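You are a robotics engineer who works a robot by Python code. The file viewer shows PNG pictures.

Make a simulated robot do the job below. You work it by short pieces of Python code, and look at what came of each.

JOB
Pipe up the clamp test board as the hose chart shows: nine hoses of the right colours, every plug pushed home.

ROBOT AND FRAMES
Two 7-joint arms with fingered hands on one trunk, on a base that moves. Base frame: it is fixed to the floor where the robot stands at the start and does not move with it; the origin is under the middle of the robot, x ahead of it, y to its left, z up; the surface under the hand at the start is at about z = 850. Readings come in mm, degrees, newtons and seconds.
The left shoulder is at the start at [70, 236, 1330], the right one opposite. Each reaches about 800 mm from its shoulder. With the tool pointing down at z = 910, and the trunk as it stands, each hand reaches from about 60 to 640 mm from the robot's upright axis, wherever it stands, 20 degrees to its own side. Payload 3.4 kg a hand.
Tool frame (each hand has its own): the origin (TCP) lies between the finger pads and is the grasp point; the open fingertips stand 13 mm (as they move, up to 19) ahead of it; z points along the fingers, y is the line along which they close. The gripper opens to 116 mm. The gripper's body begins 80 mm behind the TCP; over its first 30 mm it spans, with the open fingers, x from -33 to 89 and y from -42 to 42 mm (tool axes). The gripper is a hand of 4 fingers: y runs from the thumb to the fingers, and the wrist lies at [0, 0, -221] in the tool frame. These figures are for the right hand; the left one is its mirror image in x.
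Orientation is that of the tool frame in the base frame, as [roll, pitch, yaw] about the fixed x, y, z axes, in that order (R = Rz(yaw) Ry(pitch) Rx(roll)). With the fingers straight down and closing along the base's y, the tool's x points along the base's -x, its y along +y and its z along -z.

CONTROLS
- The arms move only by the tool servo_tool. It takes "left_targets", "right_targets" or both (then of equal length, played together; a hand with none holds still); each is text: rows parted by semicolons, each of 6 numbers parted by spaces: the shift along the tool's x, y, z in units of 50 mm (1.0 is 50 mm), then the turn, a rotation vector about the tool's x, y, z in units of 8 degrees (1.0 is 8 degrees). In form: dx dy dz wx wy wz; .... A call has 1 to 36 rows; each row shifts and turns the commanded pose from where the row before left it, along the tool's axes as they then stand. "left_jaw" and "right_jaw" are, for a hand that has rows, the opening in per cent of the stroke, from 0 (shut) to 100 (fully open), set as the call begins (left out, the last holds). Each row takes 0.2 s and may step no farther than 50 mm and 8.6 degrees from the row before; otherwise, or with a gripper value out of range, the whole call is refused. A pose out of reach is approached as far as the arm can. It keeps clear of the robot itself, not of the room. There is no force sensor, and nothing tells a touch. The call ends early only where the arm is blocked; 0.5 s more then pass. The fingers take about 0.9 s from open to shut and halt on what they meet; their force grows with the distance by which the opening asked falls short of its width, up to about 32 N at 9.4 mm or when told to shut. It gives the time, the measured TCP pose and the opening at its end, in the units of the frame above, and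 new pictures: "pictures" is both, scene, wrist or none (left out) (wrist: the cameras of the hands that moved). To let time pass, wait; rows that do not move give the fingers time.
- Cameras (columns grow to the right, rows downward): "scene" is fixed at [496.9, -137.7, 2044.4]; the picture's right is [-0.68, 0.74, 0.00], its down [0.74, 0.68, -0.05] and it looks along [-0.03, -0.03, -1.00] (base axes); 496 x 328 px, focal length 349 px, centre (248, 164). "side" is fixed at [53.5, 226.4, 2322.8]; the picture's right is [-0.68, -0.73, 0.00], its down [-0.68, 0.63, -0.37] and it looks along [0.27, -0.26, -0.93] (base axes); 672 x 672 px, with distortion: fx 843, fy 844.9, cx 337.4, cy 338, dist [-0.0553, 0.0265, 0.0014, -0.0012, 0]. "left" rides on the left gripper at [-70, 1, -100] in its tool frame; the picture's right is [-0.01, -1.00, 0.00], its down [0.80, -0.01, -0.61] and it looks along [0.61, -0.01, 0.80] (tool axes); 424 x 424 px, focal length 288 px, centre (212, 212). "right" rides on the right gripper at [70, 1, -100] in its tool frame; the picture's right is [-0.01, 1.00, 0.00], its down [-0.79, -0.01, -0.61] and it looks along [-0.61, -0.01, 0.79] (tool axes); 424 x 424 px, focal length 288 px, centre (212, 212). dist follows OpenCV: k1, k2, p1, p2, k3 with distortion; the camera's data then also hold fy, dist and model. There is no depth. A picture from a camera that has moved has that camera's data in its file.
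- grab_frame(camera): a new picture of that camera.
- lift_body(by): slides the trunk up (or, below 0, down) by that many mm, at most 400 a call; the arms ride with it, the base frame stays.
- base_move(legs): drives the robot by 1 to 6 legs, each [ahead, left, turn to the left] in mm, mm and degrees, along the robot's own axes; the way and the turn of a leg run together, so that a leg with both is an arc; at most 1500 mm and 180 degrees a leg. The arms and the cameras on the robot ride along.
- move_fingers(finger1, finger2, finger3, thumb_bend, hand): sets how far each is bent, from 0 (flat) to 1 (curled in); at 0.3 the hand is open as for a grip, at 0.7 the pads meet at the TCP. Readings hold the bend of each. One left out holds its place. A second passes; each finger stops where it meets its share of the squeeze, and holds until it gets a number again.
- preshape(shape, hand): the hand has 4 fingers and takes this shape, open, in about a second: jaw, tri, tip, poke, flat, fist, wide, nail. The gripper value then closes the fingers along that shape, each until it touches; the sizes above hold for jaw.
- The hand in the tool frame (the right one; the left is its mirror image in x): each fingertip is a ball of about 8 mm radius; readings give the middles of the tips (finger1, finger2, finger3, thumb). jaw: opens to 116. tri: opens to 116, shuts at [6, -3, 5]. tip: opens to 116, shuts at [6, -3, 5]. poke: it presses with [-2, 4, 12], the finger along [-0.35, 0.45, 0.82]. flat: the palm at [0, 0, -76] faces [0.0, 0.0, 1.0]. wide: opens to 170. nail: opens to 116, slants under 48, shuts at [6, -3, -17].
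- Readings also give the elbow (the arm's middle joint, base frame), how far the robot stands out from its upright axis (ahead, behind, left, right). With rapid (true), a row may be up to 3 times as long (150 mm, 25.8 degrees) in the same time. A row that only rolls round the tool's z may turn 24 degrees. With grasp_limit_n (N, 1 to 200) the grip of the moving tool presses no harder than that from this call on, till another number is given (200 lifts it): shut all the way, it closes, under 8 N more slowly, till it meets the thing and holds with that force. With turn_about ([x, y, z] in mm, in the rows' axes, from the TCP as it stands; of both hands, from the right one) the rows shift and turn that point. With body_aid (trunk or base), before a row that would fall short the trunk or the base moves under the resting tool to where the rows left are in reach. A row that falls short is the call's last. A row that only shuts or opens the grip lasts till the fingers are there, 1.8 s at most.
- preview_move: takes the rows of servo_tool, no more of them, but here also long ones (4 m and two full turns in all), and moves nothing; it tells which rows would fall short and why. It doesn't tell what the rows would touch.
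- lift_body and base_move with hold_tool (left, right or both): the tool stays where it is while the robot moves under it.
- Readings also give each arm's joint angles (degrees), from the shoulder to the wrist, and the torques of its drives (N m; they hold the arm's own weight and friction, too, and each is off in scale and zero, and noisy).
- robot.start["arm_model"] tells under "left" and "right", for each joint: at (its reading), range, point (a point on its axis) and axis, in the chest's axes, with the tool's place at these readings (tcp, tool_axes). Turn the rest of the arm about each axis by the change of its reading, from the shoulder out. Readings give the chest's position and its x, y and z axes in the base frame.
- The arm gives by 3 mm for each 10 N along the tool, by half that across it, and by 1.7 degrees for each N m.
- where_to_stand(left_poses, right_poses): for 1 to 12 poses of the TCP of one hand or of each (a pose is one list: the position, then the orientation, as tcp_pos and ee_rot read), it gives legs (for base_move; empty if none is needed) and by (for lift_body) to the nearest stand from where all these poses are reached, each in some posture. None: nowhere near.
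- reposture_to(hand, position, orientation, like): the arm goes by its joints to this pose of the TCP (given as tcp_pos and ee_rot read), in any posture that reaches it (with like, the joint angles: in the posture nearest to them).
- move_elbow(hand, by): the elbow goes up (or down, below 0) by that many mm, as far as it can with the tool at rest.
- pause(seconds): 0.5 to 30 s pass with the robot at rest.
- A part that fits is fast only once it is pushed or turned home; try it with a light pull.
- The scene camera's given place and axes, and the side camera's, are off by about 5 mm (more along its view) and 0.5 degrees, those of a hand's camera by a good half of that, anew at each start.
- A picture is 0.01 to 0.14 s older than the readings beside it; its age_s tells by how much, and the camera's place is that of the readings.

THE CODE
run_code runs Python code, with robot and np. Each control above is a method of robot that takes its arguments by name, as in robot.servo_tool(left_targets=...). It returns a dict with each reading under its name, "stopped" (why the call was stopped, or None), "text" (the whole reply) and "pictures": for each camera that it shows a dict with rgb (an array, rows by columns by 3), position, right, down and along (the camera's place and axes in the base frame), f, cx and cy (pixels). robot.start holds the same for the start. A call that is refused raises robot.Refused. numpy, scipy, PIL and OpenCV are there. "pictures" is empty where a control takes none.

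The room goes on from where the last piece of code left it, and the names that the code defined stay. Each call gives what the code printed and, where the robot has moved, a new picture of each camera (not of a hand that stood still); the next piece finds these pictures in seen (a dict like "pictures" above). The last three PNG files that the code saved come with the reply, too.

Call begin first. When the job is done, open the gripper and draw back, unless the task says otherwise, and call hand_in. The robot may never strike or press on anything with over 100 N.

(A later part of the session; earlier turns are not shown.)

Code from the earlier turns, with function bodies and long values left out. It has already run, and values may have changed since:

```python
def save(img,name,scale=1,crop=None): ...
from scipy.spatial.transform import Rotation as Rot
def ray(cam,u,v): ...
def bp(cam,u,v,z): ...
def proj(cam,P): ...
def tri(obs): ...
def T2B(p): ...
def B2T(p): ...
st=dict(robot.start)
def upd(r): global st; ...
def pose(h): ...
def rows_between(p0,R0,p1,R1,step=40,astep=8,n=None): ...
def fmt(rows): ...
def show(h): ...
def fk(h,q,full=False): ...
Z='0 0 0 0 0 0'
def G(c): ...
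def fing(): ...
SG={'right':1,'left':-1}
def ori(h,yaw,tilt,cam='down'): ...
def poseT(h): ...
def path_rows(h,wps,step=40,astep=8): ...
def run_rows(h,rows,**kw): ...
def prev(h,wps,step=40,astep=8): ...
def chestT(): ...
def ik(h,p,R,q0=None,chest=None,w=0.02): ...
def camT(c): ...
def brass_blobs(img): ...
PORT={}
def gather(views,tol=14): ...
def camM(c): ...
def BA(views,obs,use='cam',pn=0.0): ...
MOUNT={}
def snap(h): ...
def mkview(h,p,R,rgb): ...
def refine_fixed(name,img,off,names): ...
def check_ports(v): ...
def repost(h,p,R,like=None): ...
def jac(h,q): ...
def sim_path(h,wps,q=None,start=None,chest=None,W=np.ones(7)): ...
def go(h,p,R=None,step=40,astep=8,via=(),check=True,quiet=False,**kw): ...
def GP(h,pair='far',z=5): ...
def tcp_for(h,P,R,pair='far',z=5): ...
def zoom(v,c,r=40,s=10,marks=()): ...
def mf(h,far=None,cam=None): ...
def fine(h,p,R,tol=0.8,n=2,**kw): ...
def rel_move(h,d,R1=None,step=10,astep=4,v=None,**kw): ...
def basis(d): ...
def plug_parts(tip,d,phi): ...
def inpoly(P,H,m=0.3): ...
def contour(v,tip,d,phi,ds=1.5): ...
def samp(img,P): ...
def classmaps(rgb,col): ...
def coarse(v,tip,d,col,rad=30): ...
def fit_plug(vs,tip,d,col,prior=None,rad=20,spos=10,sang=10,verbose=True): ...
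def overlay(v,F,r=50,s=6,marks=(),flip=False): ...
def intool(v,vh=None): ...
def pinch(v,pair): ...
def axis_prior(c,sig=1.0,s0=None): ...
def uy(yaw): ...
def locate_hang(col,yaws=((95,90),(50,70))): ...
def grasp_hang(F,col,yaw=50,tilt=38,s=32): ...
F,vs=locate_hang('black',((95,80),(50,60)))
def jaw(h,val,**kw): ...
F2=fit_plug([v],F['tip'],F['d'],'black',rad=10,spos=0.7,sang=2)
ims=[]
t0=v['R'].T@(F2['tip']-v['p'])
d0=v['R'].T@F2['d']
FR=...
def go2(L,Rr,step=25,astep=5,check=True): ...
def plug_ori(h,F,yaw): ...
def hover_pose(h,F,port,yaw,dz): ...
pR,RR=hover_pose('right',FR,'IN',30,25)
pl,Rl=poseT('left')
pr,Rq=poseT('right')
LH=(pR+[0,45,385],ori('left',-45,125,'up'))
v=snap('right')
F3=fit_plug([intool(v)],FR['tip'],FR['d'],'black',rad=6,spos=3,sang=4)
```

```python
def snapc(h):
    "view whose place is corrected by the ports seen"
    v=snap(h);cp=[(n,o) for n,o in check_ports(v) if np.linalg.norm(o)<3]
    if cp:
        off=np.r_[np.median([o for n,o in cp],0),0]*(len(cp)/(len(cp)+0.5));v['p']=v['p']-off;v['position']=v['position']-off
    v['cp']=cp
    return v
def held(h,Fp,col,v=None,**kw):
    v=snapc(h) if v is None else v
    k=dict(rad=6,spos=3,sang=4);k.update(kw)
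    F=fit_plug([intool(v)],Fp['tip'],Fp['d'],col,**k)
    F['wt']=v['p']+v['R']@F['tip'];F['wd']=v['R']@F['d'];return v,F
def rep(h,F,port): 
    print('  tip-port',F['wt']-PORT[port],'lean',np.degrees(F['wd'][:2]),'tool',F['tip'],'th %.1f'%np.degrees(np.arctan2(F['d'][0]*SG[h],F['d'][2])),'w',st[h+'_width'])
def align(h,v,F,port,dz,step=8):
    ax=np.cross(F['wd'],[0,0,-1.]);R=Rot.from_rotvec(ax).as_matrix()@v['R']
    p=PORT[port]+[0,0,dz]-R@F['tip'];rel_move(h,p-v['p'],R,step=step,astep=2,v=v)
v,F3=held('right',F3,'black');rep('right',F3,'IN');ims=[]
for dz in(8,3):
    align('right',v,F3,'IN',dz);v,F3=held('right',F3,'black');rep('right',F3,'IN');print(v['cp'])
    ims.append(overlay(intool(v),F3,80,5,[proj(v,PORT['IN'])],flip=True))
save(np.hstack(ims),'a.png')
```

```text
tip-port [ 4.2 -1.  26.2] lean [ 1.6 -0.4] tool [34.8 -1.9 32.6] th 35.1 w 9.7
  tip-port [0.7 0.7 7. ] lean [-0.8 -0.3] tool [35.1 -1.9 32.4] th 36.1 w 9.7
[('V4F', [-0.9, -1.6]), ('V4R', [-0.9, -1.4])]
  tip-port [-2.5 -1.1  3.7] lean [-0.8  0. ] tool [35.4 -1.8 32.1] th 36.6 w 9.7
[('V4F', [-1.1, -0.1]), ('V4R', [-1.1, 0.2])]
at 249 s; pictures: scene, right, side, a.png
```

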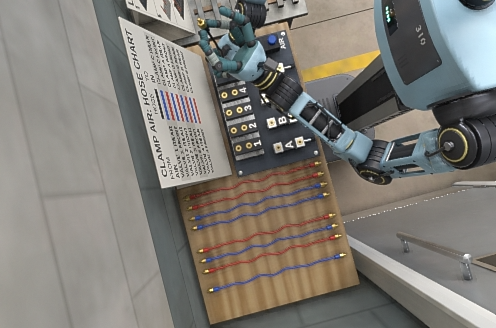

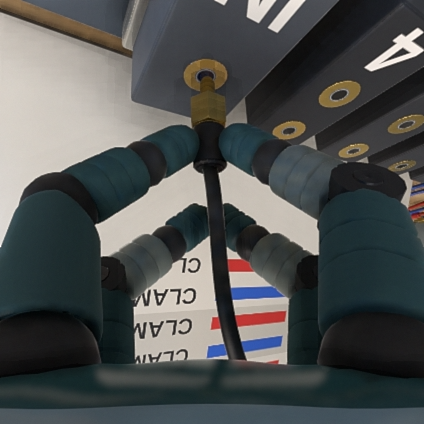

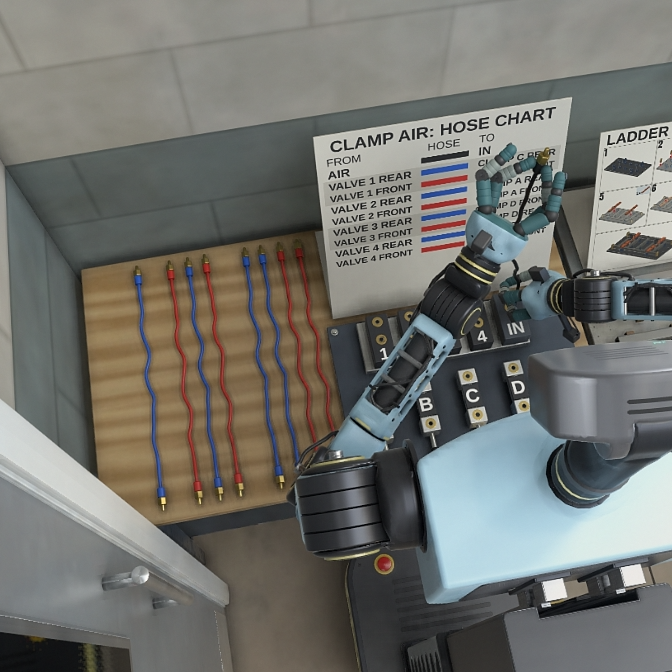

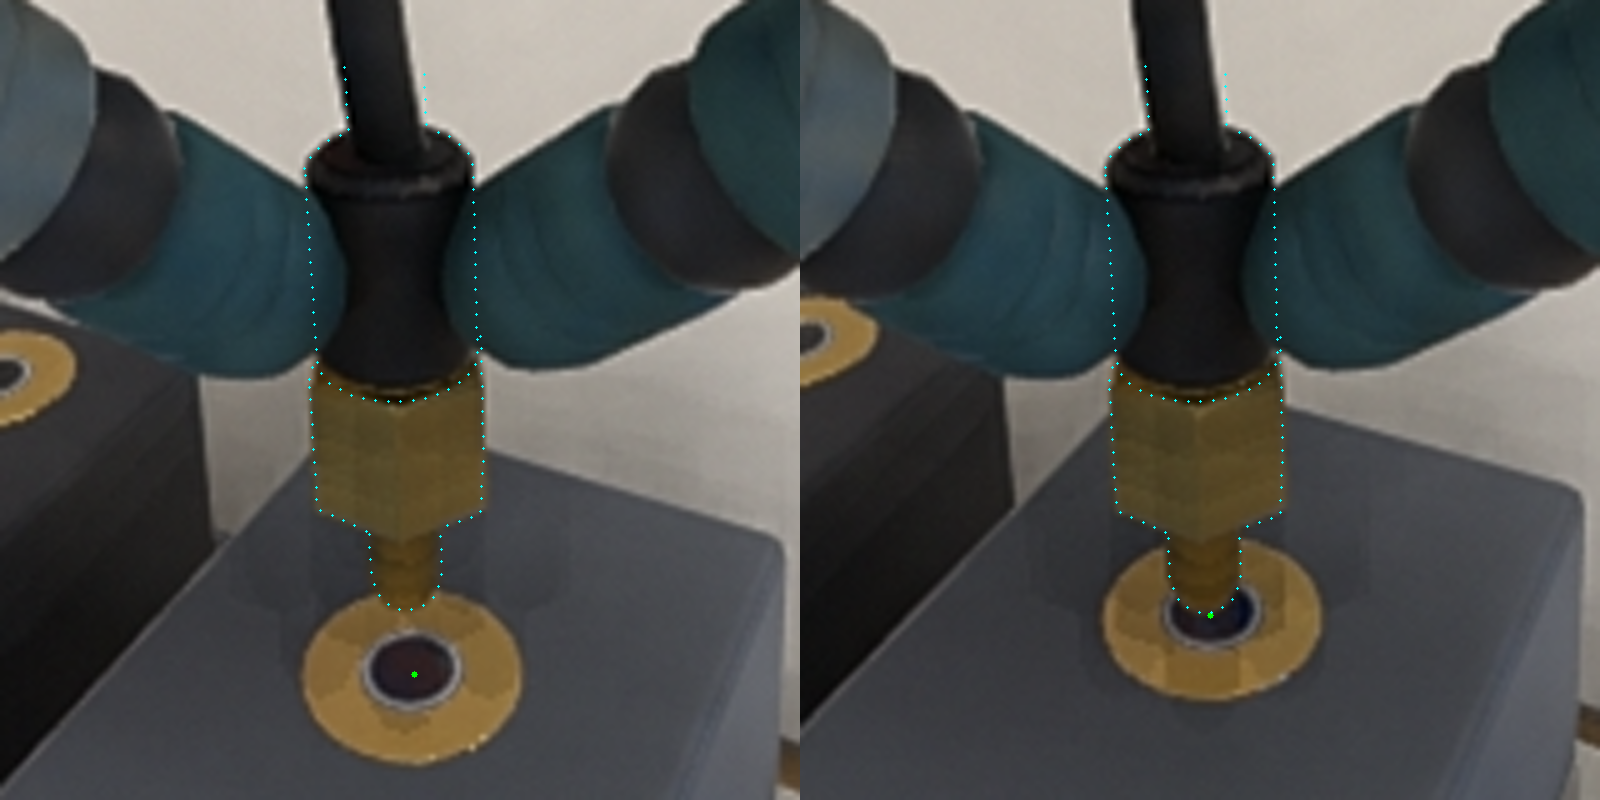

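```python
def align(h,v,F,port,dz,step=8,gain=1.0,lean=1.5):
    ax=np.cross(F['wd'],[0,0,-1.])
    if np.degrees(np.linalg.norm(ax))<lean: ax=ax*0
    R=Rot.from_rotvec(ax).as_matrix()@v['R']
    p=PORT[port]+[0,0,dz]-R@F['tip'];d=p-v['p'];d[:2]*=gain;rel_move(h,d,R,step=step,astep=2,v=v)
ims=[]
align('right',v,F3,'IN',2,gain=0.85);v,F3=held('right',F3,'black');rep('right',F3,'IN');ims.append(overlay(intool(v),F3,70,4,[proj(v,PORT['IN'])],flip=True))
Fh=F3
print(st['right_joint torques'])
for dz in(4,4,3):
    rel_move('right',[0,0,-dz],step=2);v=snapc('right');print(v['p']+v['R']@Fh['tip']-PORT['IN'],st['right_fingertips'],st['right_joint torques'])
    ims.append(overlay(intool(v),Fh,70,4,[proj(v,PORT['IN'])],flip=True))
save(np.vstack([np.hstack(ims[:2]),np.hstack(ims[2:])]),'a.png')
```

```text
tip-port [ 0.5 -0.4  2.2] lean [-1.2 -0.2] tool [35.5 -1.8 32.2] th 37.0 w 9.7
[14.23, 1.02, 5.56, 1.77, -0.25, 0.33, -0.08]
[ 1.3  0.8 -1.4] [[18.7, 10.7, 4.6], [-19.1, 6.6, 2.1], [-19.1, -5.6, 2.1], [18.1, -11.7, 4.5]] [13.13, 0.97, 5.01, 1.63, -0.19, 0.37, -0.06]
[ 0.   1.2 -4.7] [[19.1, 11.1, 2.7], [-19.1, 4.4, 2.1], [-19.2, -4.8, 2.1], [18.2, -11.3, 4.2]] [11.64, 0.92, 3.9, 1.59, 0.07, 0.31, -0.09]
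[-0.5  0.1 -6.3] [[19.0, 10.3, 2.9], [-19.1, 4.4, 2.1], [-19.2, -4.8, 2.1], [17.4, -10.9, 3.0]] [10.51, 1.4, 3.72, 1.26, -0.07, 0.05, -0.08]
at 252 s; pictures: scene, right, side, a.png
```

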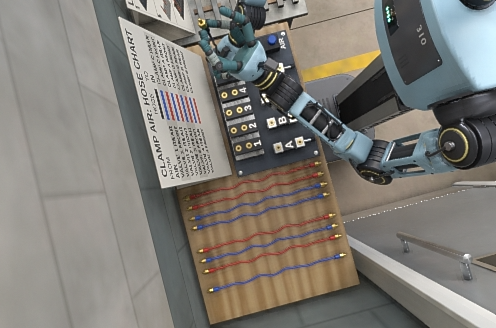

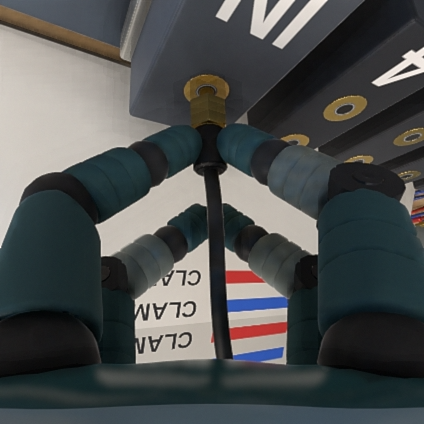

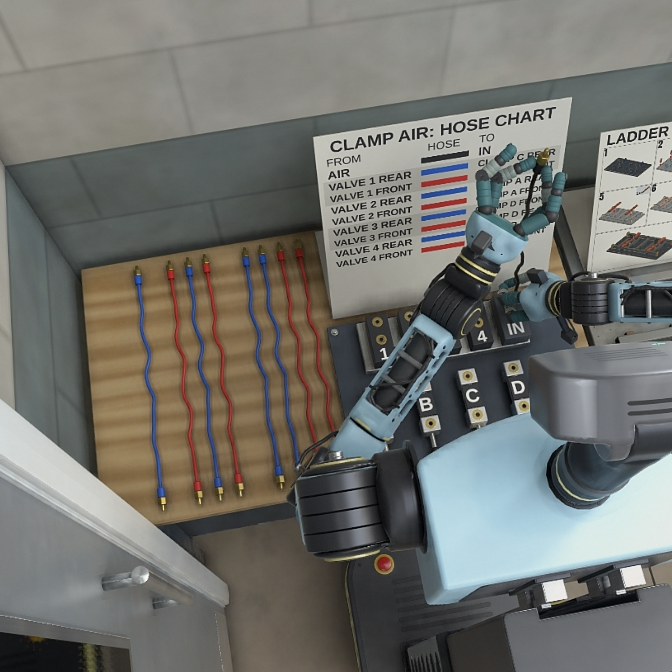

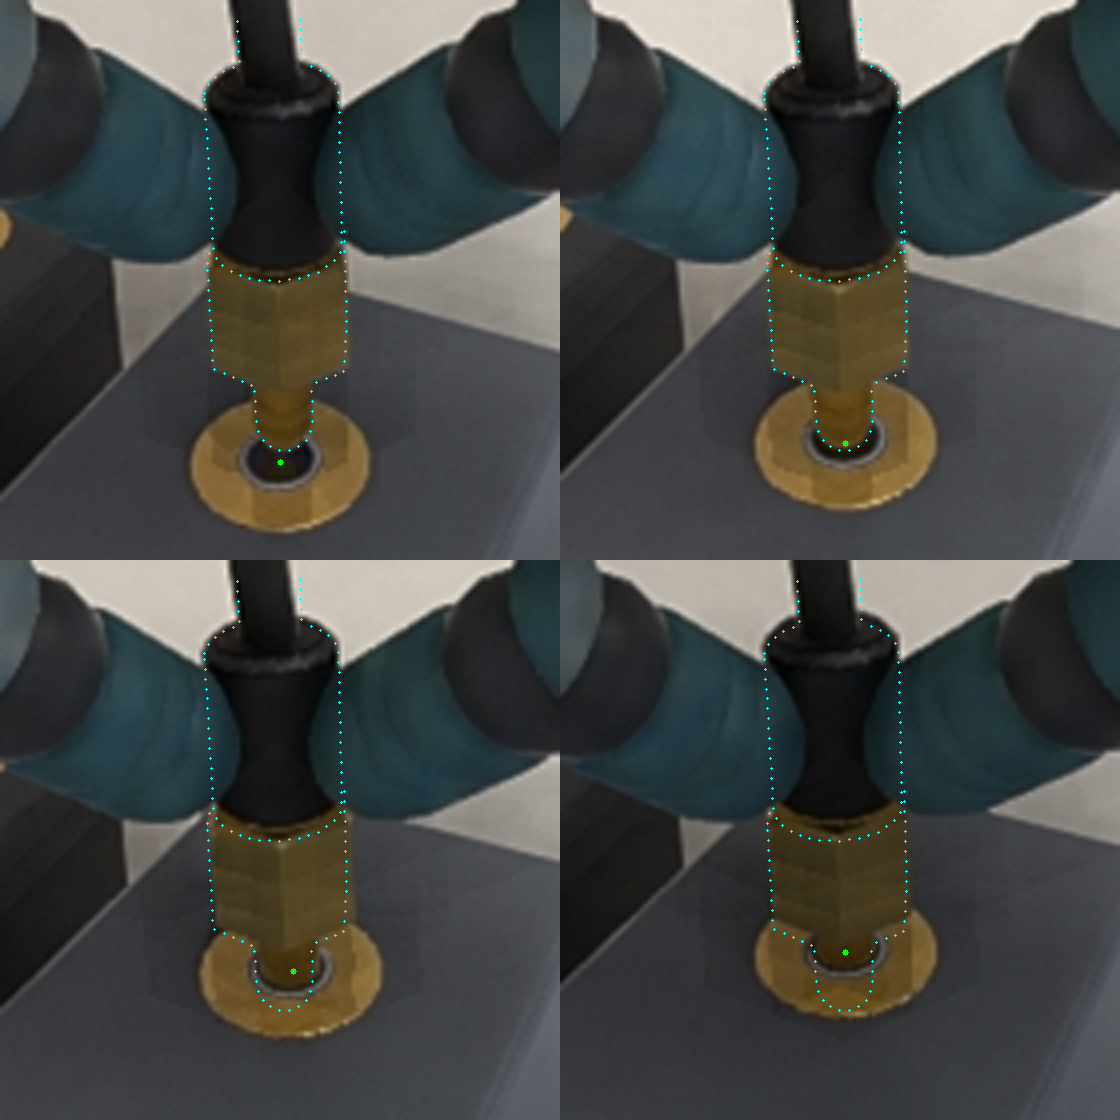

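```python
rel_move('left',[0,-15,-20])
def force(h,t0):
    "rough outside force on the tool (T frame) from the change of joint torques"
    P,Rt,pts,J=jac(h,np.array(st[h+'_joint angles']));dt=np.array(st[h+'_joint torques'])-np.array(t0)
    return chestT()[1]@np.linalg.lstsq(J[:3].T/1000,-dt,rcond=None)[0]
tq0=[14.23, 1.02, 5.56, 1.77, -0.25, 0.33, -0.08]
ims=[]
for dz,fw in((3,1.5),(3,0.7),(3,0.5),(3,0)):
    rel_move('right',np.array([0,0,-dz])+fw*uy(30),step=2);v=snapc('right');print(v['p']+v['R']@Fh['tip']-PORT['IN'],st['right_width'],st['right_fingertips'][0],st['right_fingertips'][3],force('right',tq0))
    ims.append(overlay(intool(v),Fh,70,4,[proj(v,PORT['IN'])],flip=True))
save(np.vstack([np.hstack(ims[:2]),np.hstack(ims[2:])]),'a.png')
```

```text
[ 0.7  1.4 -8.8] 9.6 [19.0, 10.3, 2.9] [17.4, -10.9, 3.0] [-1.4 -1.7 11.3]
[ 0.7  1.3 -9.7] 9.8 [19.0, 10.3, 2.9] [17.4, -10.9, 3.0] [-2.3 -2.3 16.9]
[  1.    1.2 -13.3] 9.7 [19.0, 10.3, 2.9] [17.9, -10.0, 3.0] [-0.2 -0.4 11.1]
[  0.    0.7 -14.8] 10.5 [19.0, 10.3, 2.9] [17.9, -10.0, 3.0] [-1.8 -3.1 16.9]
at 257 s; pictures: scene, right, left, side, a.png
```

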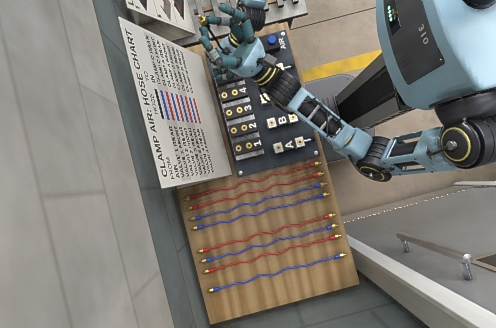

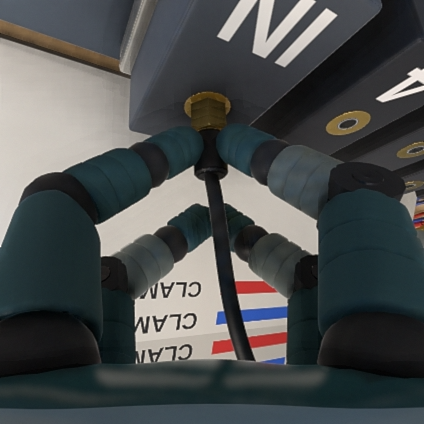

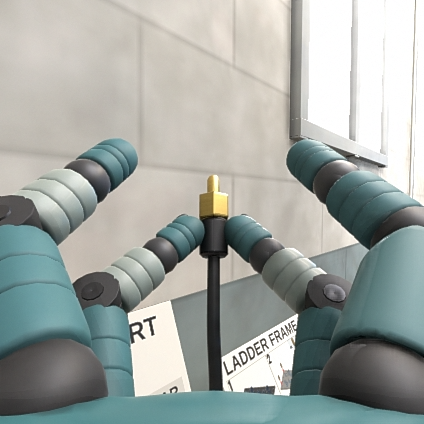

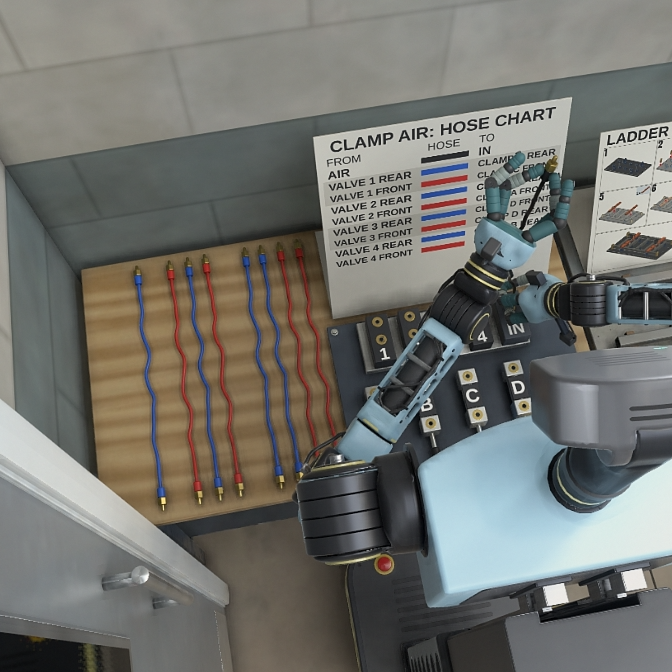

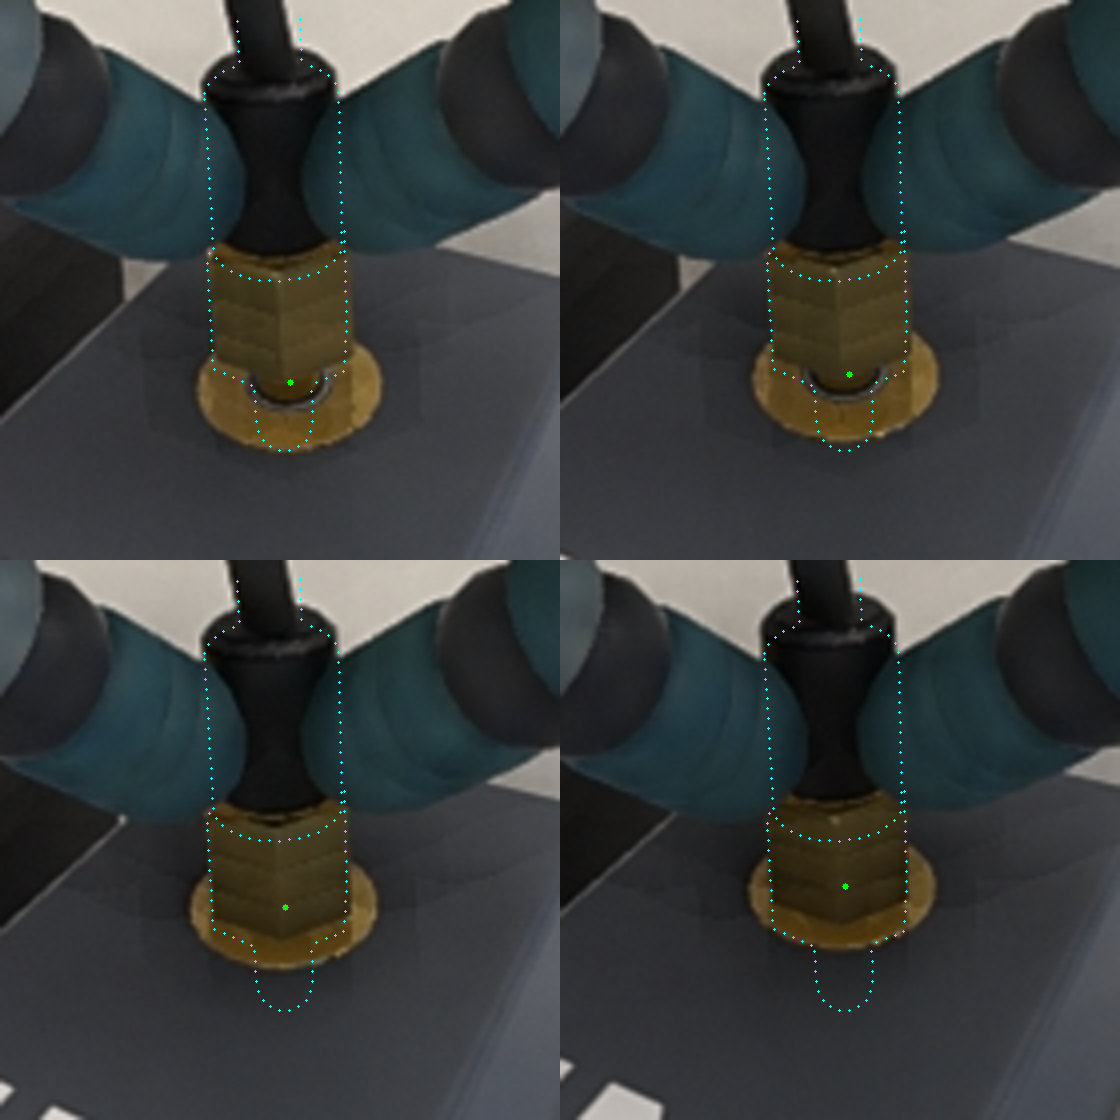

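```python
rel_move('right',[0,0,6],step=3);print(force('right',tq0))
jaw('right',25)
v=snapc('right');a=zoom(v,proj(v,PORT['IN']+[0,0,12]),50,7,[proj(v,PORT['IN'])])[::-1,::-1]
jaw('right',38)
p,R=poseT('right')
go('right',p-40*uy(30)+[0,0,5],None,step=15)
R=ori('right',30,55);cam=PORT['IN']+[0,0,32]-150*uy(30)
go('right',cam-R@MOUNT['right'][0]+[0,0,25],R,step=15,astep=4);show('right')
v2=snapc('right');print(v2['position'])
Fs=fit_plug([v,v2],PORT['IN']+[0,0,-11],[0,0,-1],'black',rad=0,spos=2,sang=3);print(Fs['tip']-PORT['IN'],np.degrees(Fs['d'][:2]))
save(np.hstack([a,overlay(v2,Fs,50,7,[proj(v2,PORT['IN'])],True)]),'a.png')
```

```text
[-4.2 -1.2 -4.5]
  jaw 25 29.5 [0.6, 0.6, 0.6, 0.59] [[19.1, 22.3, 4.3], [-19.2, 22.3, 5.1], [-18.8, -22.3, 5.2], [18.5, -23.4, 4.8]]
  jaw 38 44.0 [0.55, 0.55, 0.55, 0.55] [[18.9, 29.0, 3.6], [-18.9, 30.2, 5.4], [-18.9, -29.6, 5.4], [19.5, -29.3, 3.8]]
right T [ 456.1 -212.1  962.9] x [-0.5, -0.29, -0.82] z [0.71, 0.41, -0.58] w 44.0 q [29.7, 58.9, -84.3, 106.1, -33.0, -24.8, 1.9] elb [ 158.4 -505.  1276. ]
[ 352.9 -271.5  968.2]
[  0.7   0.1 -11.2] [-1.9 -1. ]
at 262 s; pictures: scene, right, side, a.png
```

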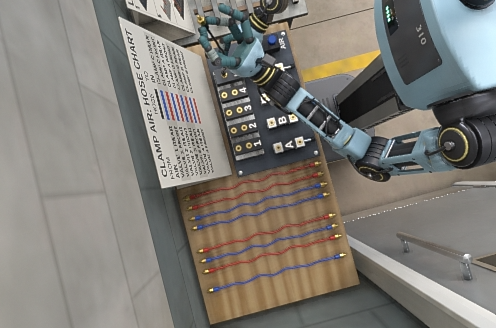

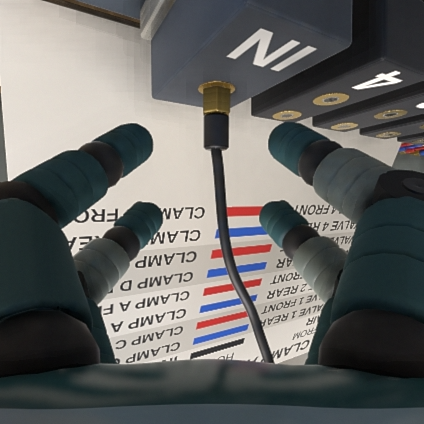

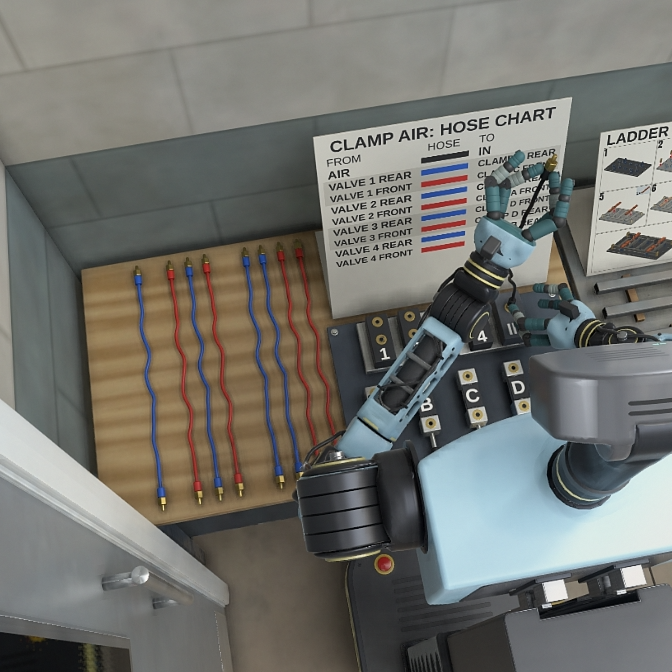

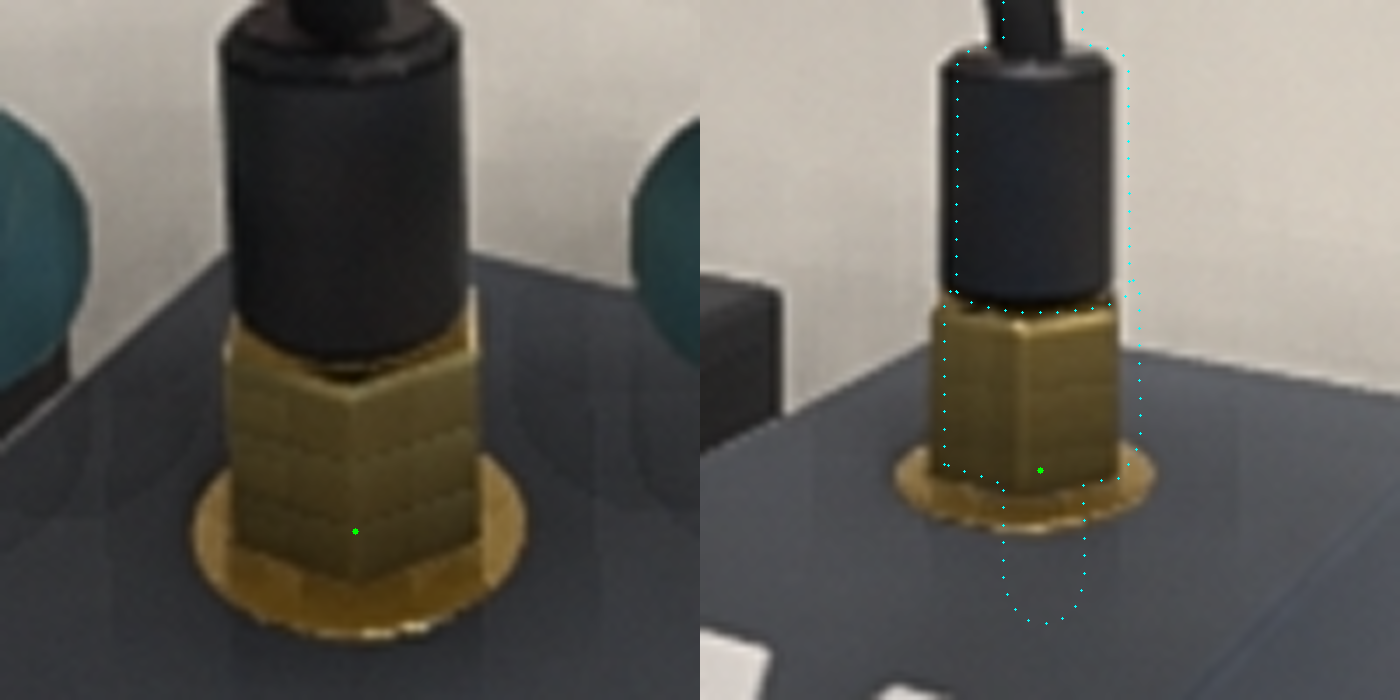

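```python
R=ori('right',30,38);Gp=PORT['IN']+[0,0,22]+1.0*uy(30);pg=tcp_for('right',Gp,R,'cam',4)
go('right',pg-30*uy(30)+[0,0,5],R,step=15,astep=4)
jaw('right',28)
v=snapc('right');rel_move('right',pg-v['p'],R,v=v)
v=snapc('right');print(v['p']-pg)
if np.linalg.norm(v['p']-pg)>1.2: rel_move('right',pg-v['p'],v=v)
jaw('right',12);jaw('right',0)
tq0=st['right_joint torques'];ims=[]
for dz in(0,4,4,3):
    if dz: rel_move('right',np.array([0,0,-dz])+0.15*dz*uy(30),step=2)
    v=snapc('right');print(v['p']-pg,st['right_width'],force('right',tq0))
    ims.append(zoom(v,proj(v,PORT['IN']+[0,0,10]),45,5)[::-1,::-1])
save(np.hstack(ims),'a.png')
rel_move('right',[0,0,8],step=3);print(force('right',tq0))
```

```text
jaw 28 30.9 [0.59, 0.59, 0.59, 0.59] [[19.0, 24.0, 5.0], [-18.2, 24.2, 4.5], [-18.9, -24.3, 5.4], [18.9, -24.2, 4.1]]
[ 0.   1.8 -0.6]
  jaw 12 12.6 [0.67, 0.71, 0.71, 0.65] [[19.2, 13.5, 3.8], [-19.2, 7.5, 2.5], [-18.8, -8.5, 2.0], [19.1, -12.5, 4.6]]
  jaw 0 13.5 [0.68, 0.72, 0.73, 0.66] [[18.7, 10.3, 3.6], [-19.8, 5.0, 0.6], [-19.5, -5.3, 0.0], [19.3, -10.1, 1.7]]
[-0.6 -1.3  0.3] 13.5 [0. 0. 0.]
[-0.6 -1.3 -0.2] 13.6 [-0.3 -0.6 10.5]
[-1.4 -0.8 -1.4] 13.7 [-0.3 -3.  18.4]
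[-1.6 -1.3 -2.8] 14.0 [-2.  -3.8 23.7]
[-1.8 -1.   3.9]
at 273 s; pictures: scene, right, side, a.png
```

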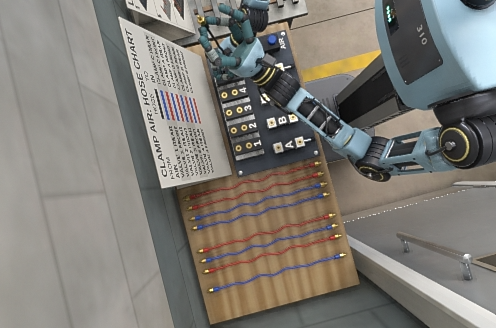

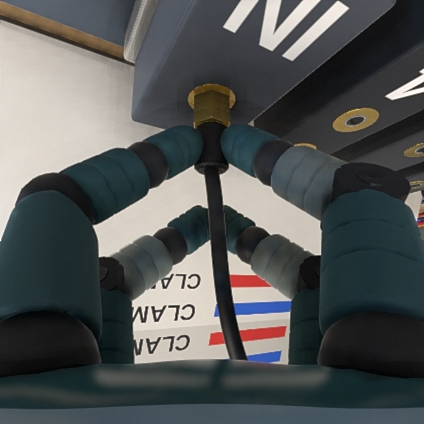

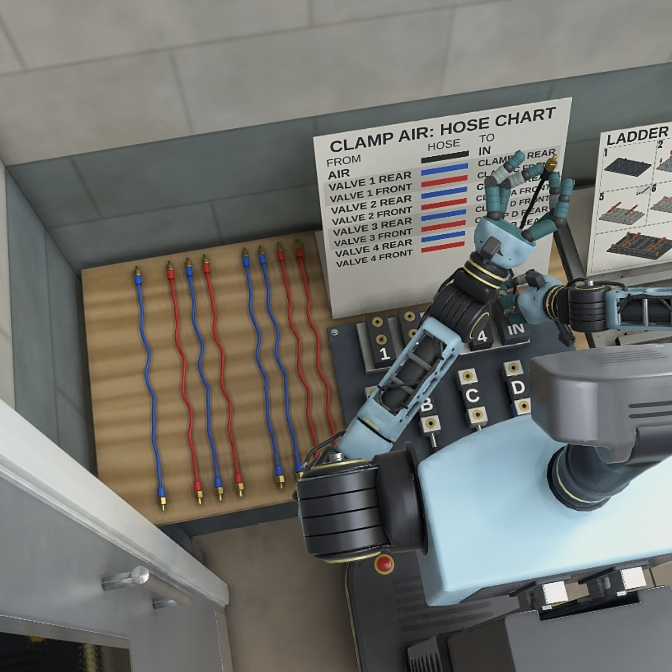

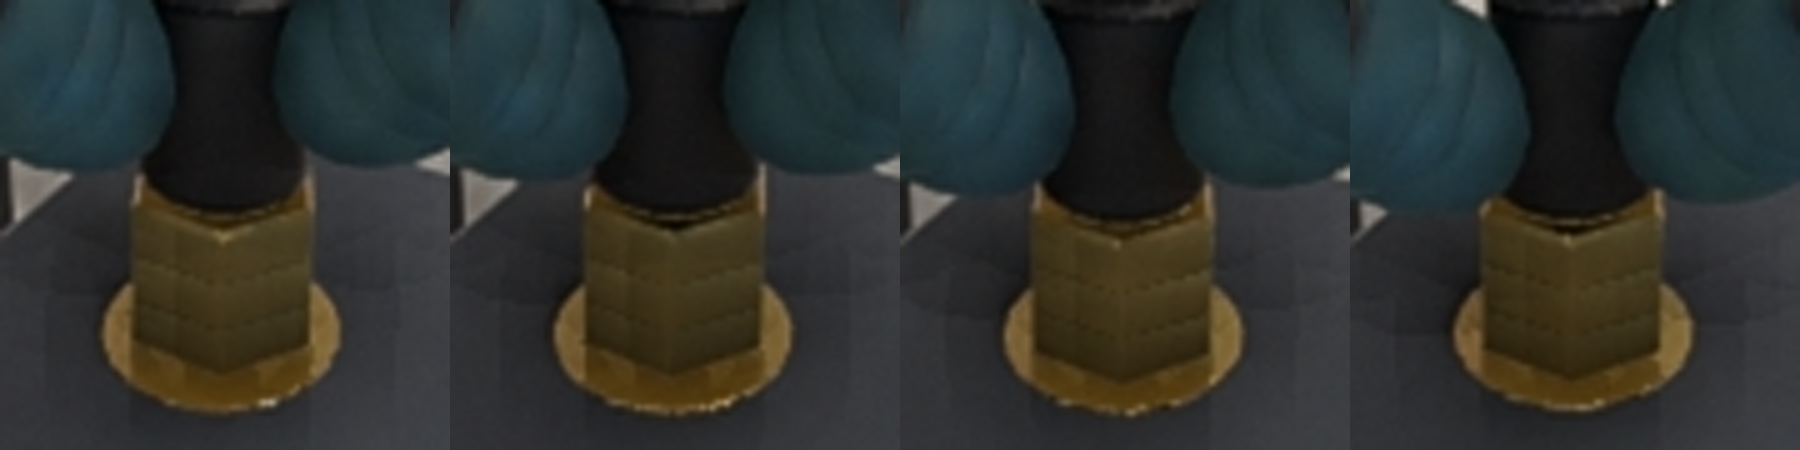

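```python
ims=[]
for dz in(3,2):
    rel_move('right',[0,0,dz],step=2);v=snapc('right');print(v['p']-pg,force('right',tq0));ims.append(zoom(v,proj(v,PORT['IN']+[0,0,10]),45,5)[::-1,::-1])
rel_move('right',[0,0,-3],step=2)
jaw('right',25);v=snapc('right');ims.append(zoom(v,proj(v,PORT['IN']+[0,0,10]),45,5)[::-1,::-1])
jaw('right',38)
p,R=poseT('right');go('right',p-45*uy(30)+[0,0,25],None,step=15)
go('right',[420,-400,1060],ori('right',70,38),step=25);show('right')
save(np.hstack(ims),'a.png')
```

```text
[-1.4 -1.6 -1.5] [-2.3  0.4 -3. ]
[-0.9 -1.4 -1.4] [-1.6  0.7 -6.9]
  jaw 25 28.7 [0.6, 0.61, 0.61, 0.6] [[19.4, 21.8, 4.3], [-19.7, 21.9, 4.8], [-19.3, -22.1, 3.9], [18.9, -22.0, 3.8]]
  jaw 38 44.1 [0.55, 0.55, 0.55, 0.55] [[19.2, 30.1, 4.7], [-19.0, 30.9, 5.1], [-19.3, -29.5, 4.0], [19.7, -29.3, 4.7]]
right T [ 420.5 -400.2 1061.7] x [-0.27, -0.74, -0.62] z [0.22, 0.58, -0.79] w 44.4 q [-14.1, 58.7, 6.7, 98.0, 95.1, -72.4, -164.1] elb [  66.4 -517.8 1273.6]
at 282 s; pictures: scene, right, side, a.png
```

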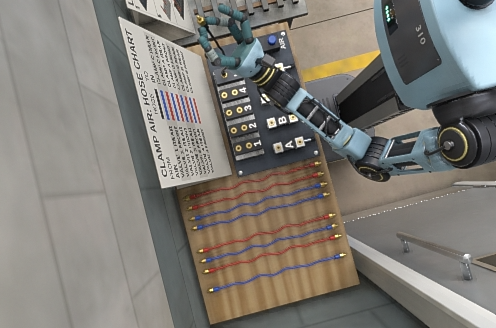

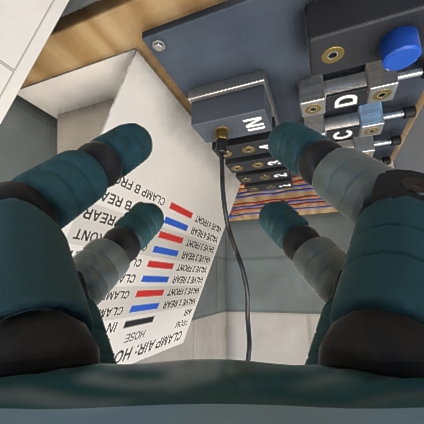

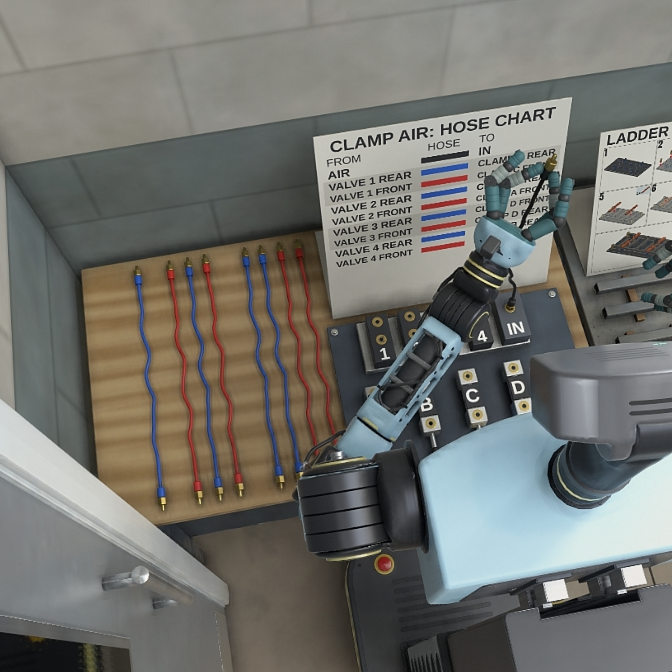

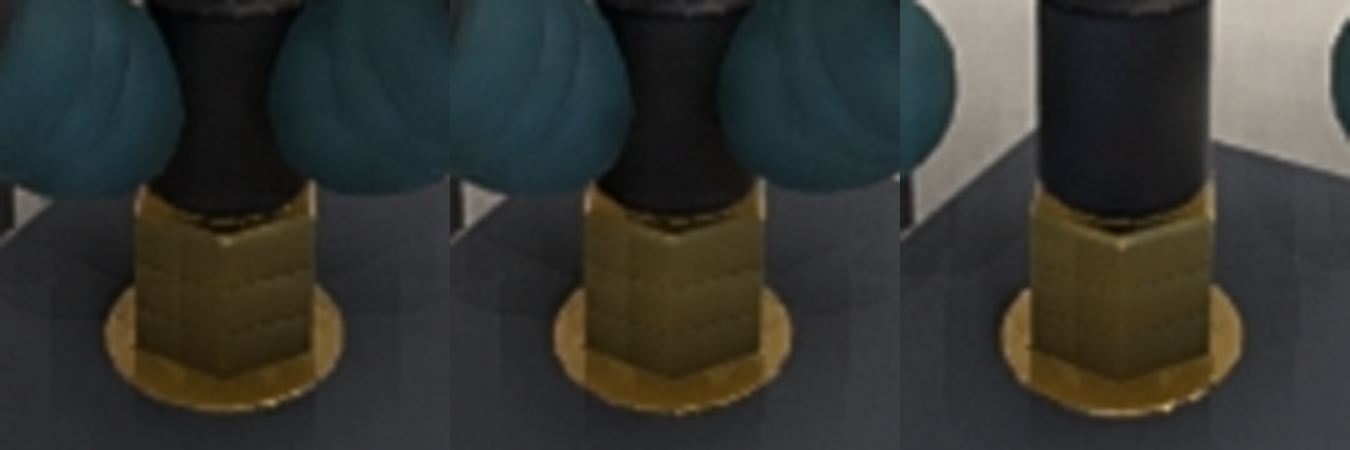

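```python
R=ori('right',30,38);Gp=PORT['IN']+[0,0,41]+1.5*uy(30);pg=tcp_for('right',Gp,R,'cam',4)
go('right',pg-50*uy(30)+[0,0,20],R,step=25,astep=5);show('right')
v=snapc('right');rel_move('right',pg-v['p'],R,v=v)
v=snapc('right');print(v['p']-pg)
if np.linalg.norm(v['p']-pg)>1.2: rel_move('right',pg-v['p'],v=v)
jaw('right',12);jaw('right',0)
tq0=st['right_joint torques'];ims=[]
for dz in(0,5,5,4,4,4):
    if dz: rel_move('right',np.array([0,0,-dz])+0.15*dz*uy(30),step=2)
    v=snapc('right');f=force('right',tq0);print(v['p']-pg,st['right_width'],f)
    ims.append(zoom(v,proj(v,PORT['IN']+[0,0,18]),55,5)[::-1,::-1])
    if f[2]>40: break
while len(ims)<6: ims.append(ims[0]*0)
save(np.vstack([np.hstack(ims[:3]),np.hstack(ims[3:])]),'a.png')
```

```text
right T [ 449.9 -212.1  984.7] x [-0.68, -0.4, -0.61] z [0.53, 0.31, -0.79] w 44.4 q [-11.4, 28.1, -18.3, 114.5, 25.2, -55.6, -95.0] elb [  51.1 -401.3 1170.2]
[ 0.5 -0.9 -0. ]
  jaw 12 10.3 [0.7, 0.71, 0.71, 0.66] [[19.6, 9.7, 2.3], [-18.9, 7.7, 3.0], [-19.2, -7.9, 3.2], [17.4, -11.3, 4.0]]
  jaw 0 7.9 [0.71, 0.72, 0.72, 0.67] [[18.9, 7.6, 3.0], [-19.0, 3.4, 2.3], [-18.8, -4.7, 2.2], [17.4, -11.3, 4.0]]
[-0.6 -0.9  1. ] 7.9 [0. 0. 0.]
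[ 0.9 -0.1 -1.1] 7.9 [8.  1.7 1.1]
[ 1.3  1.3 -3.2] 7.7 [10.6  2.3  5.6]
[ 1.3  1.2 -4.7] 8.0 [11.1  1.6 10.5]
[ 2.9  3.1 -7.2] 8.7 [14.7  4.1 13.1]
[  4.9   5.5 -11.6] 8.7 [19.6  7.  13. ]
at 294 s; pictures: scene, right, left, side, a.png
```

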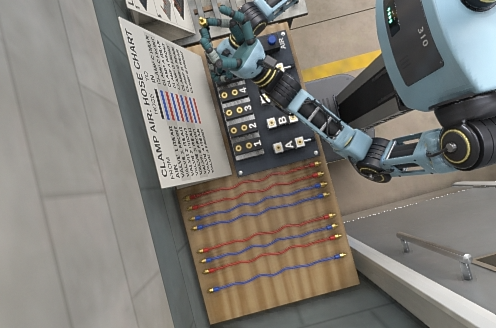

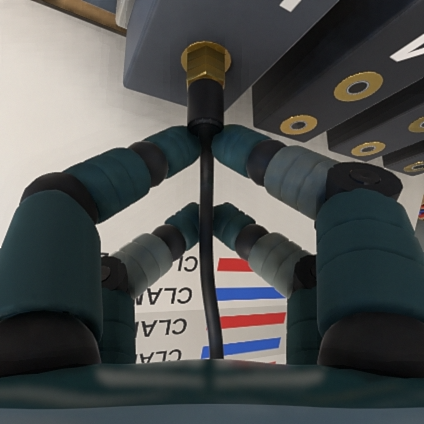

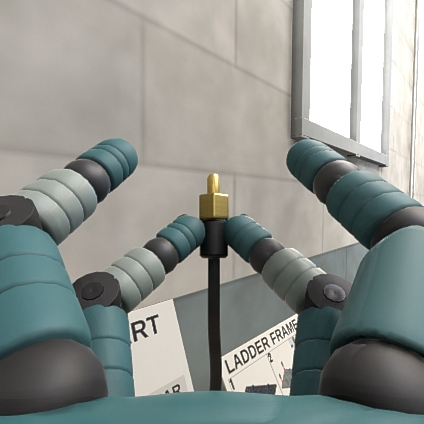

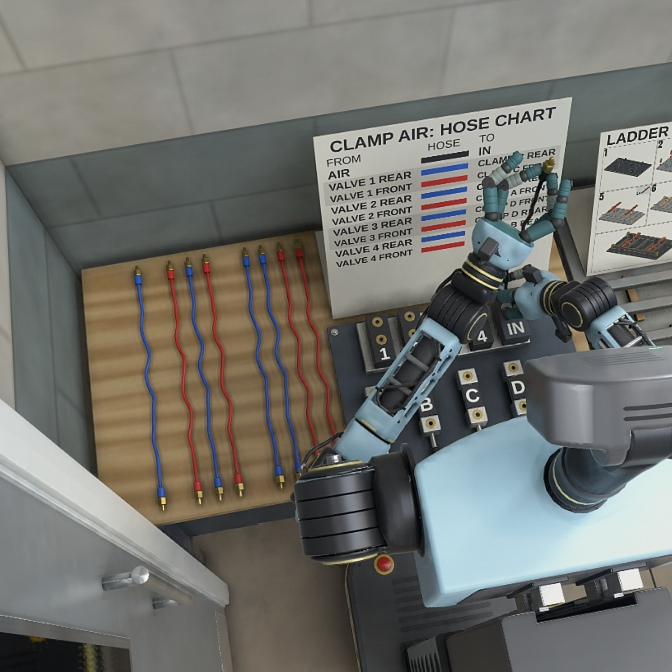

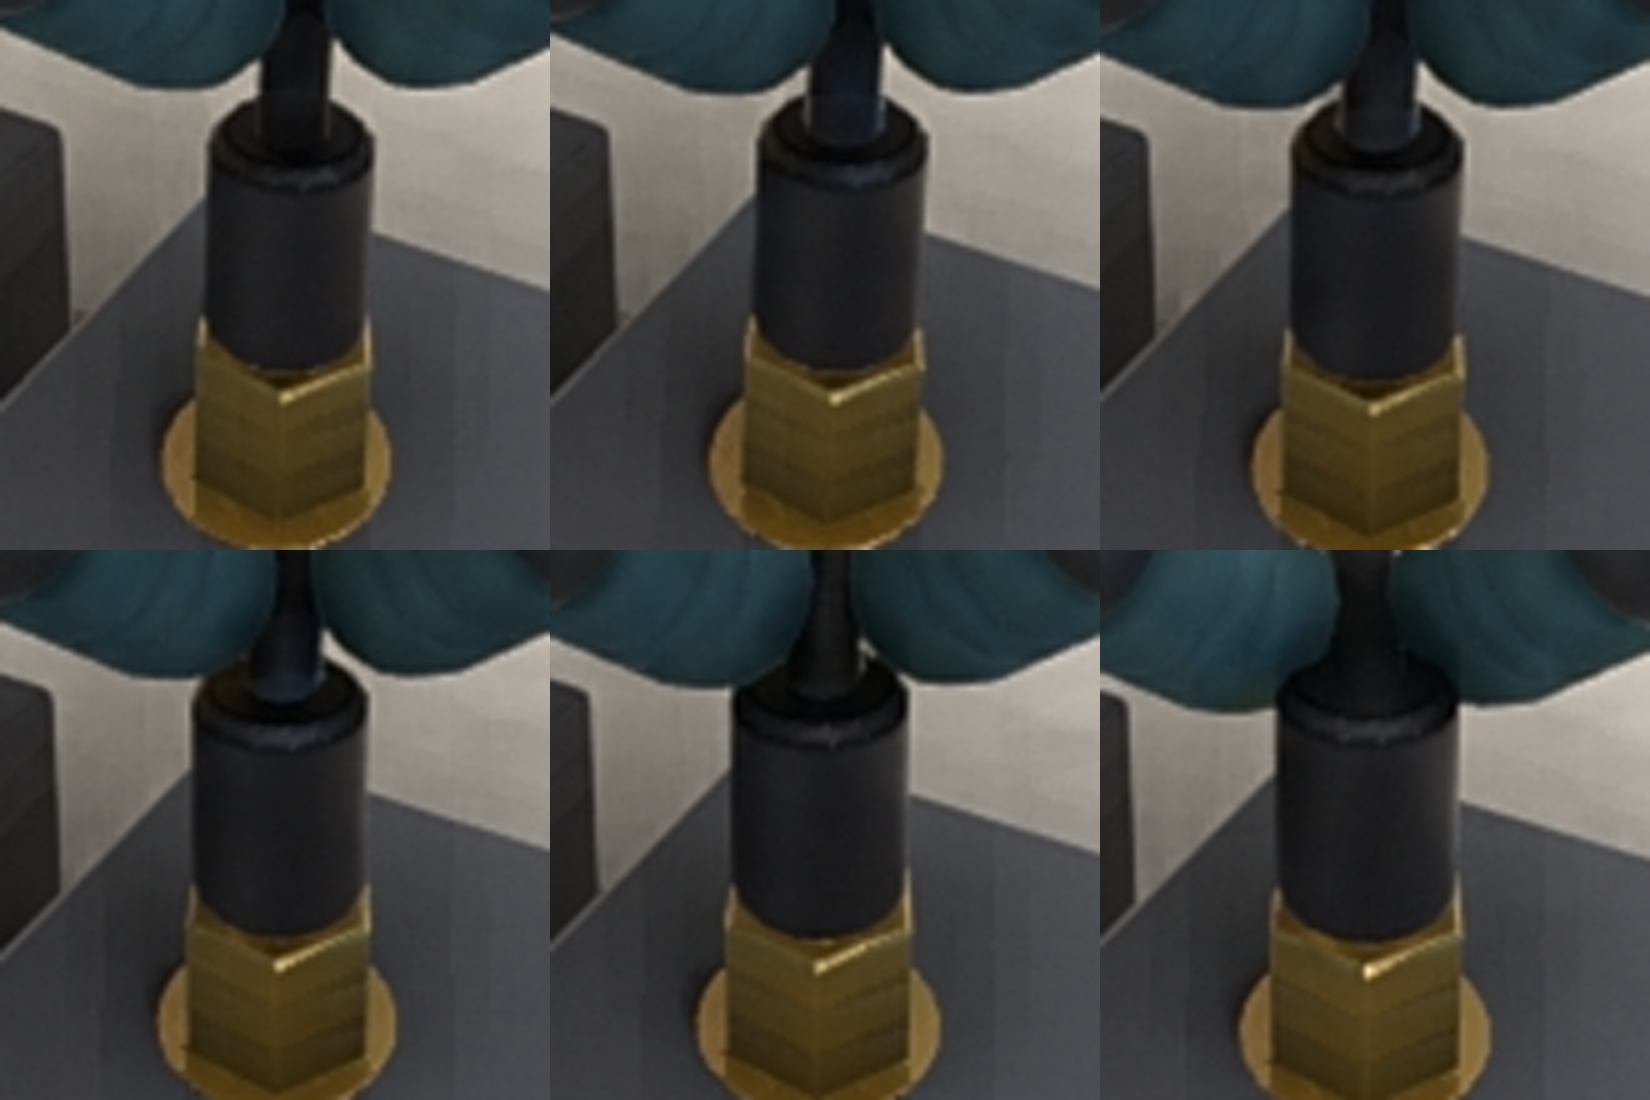

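```python
rel_move('right',np.array([0,0,8])-3*uy(30),step=3)
jaw('right',28)
R=ori('right',30,38);Gp=PORT['IN']+[0,0,24]+2.0*uy(30);pg=tcp_for('right',Gp,R,'cam',4)
for i in range(3):
    v=snapc('right');print(v['p']-pg)
    if np.linalg.norm(v['p']-pg)<1.0: break
    rel_move('right',pg-v['p'],R if i==0 else None,v=v)
ims=[zoom(v,proj(v,PORT['IN']+[0,0,10]),40,7)[::-1,::-1]]
jaw('right',12);jaw('right',0)
rel_move('right',[0,0,-1],step=2)
tq0=st['right_joint torques']
for dz in(5,4,4,3):
    rel_move('right',np.array([0,0,-dz])+0.2*dz*uy(30),step=2)
    v=snapc('right');f=force('right',tq0);print(v['p']-pg,st['right_width'],f,st['right_joint torques'])
    ims.append(zoom(v,proj(v,PORT['IN']+[0,0,10]),40,7)[::-1,::-1])
    if f[2]>40: break
rel_move('right',np.array([0,0,9])-2*uy(30),step=3);jaw('right',28)
v=snapc('right');rel_move('right',pg-v['p'],v=v);v=snapc('right');print(v['p']-pg)
ims.append(zoom(v,proj(v,PORT['IN']+[0,0,10]),40,7)[::-1,::-1])
while len(ims)<6: ims.append(ims[0]*0)
save(np.vstack([np.hstack(ims[:3]),np.hstack(ims[3:])]),'a.png')
```

```text
jaw 28 32.6 [0.58, 0.59, 0.59, 0.59] [[19.0, 25.6, 5.2], [-19.1, 24.4, 4.4], [-19.1, -25.3, 5.7], [18.3, -24.2, 5.0]]
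[-0.8 -0.7  3.5]
[ 1.   0.9 -0.4]
[-0.4 -0.4  0.3]
  jaw 12 12.7 [0.65, 0.66, 0.66, 0.66] [[19.4, 15.4, 5.3], [-19.4, 13.5, 3.5], [-19.3, -13.8, 4.9], [18.3, -15.6, 5.0]]
  jaw 0 6.2 [0.67, 0.72, 0.71, 0.67] [[19.2, 12.4, 2.8], [-19.5, 5.0, 3.9], [-18.7, -6.1, 3.9], [19.0, -10.5, 3.7]]
[ 0.9  0.2 -1.9] 6.8 [3.7 1.6 5.3] [3.57, 2.33, 1.92, 0.72, -0.42, -0.99, -0.18]
[ 1.5  1.2 -2.8] 7.2 [8.3 2.4 7.7] [-0.02, 2.64, 1.19, -1.0, -0.38, -1.77, -0.2]
[ 7.   3.1 -9. ] 6.0 [20.9  8.   0.4] [-3.38, 4.16, 1.9, -0.76, -0.48, -2.92, -0.14]
[ 5.9  4.1 -9.6] 0.6 [19.5  8.5  5.5] [-4.88, 4.91, 1.76, -2.86, -0.8, -3.46, -0.13]
  jaw 28 32.2 [0.59, 0.59, 0.59, 0.59] [[19.7, 24.4, 4.6], [-19.1, 24.0, 3.6], [-19.0, -23.6, 3.9], [19.3, -24.7, 4.9]]
[ 0.3 -0.5  0.4]
at 308 s; pictures: scene, right, left, side, a.png
```

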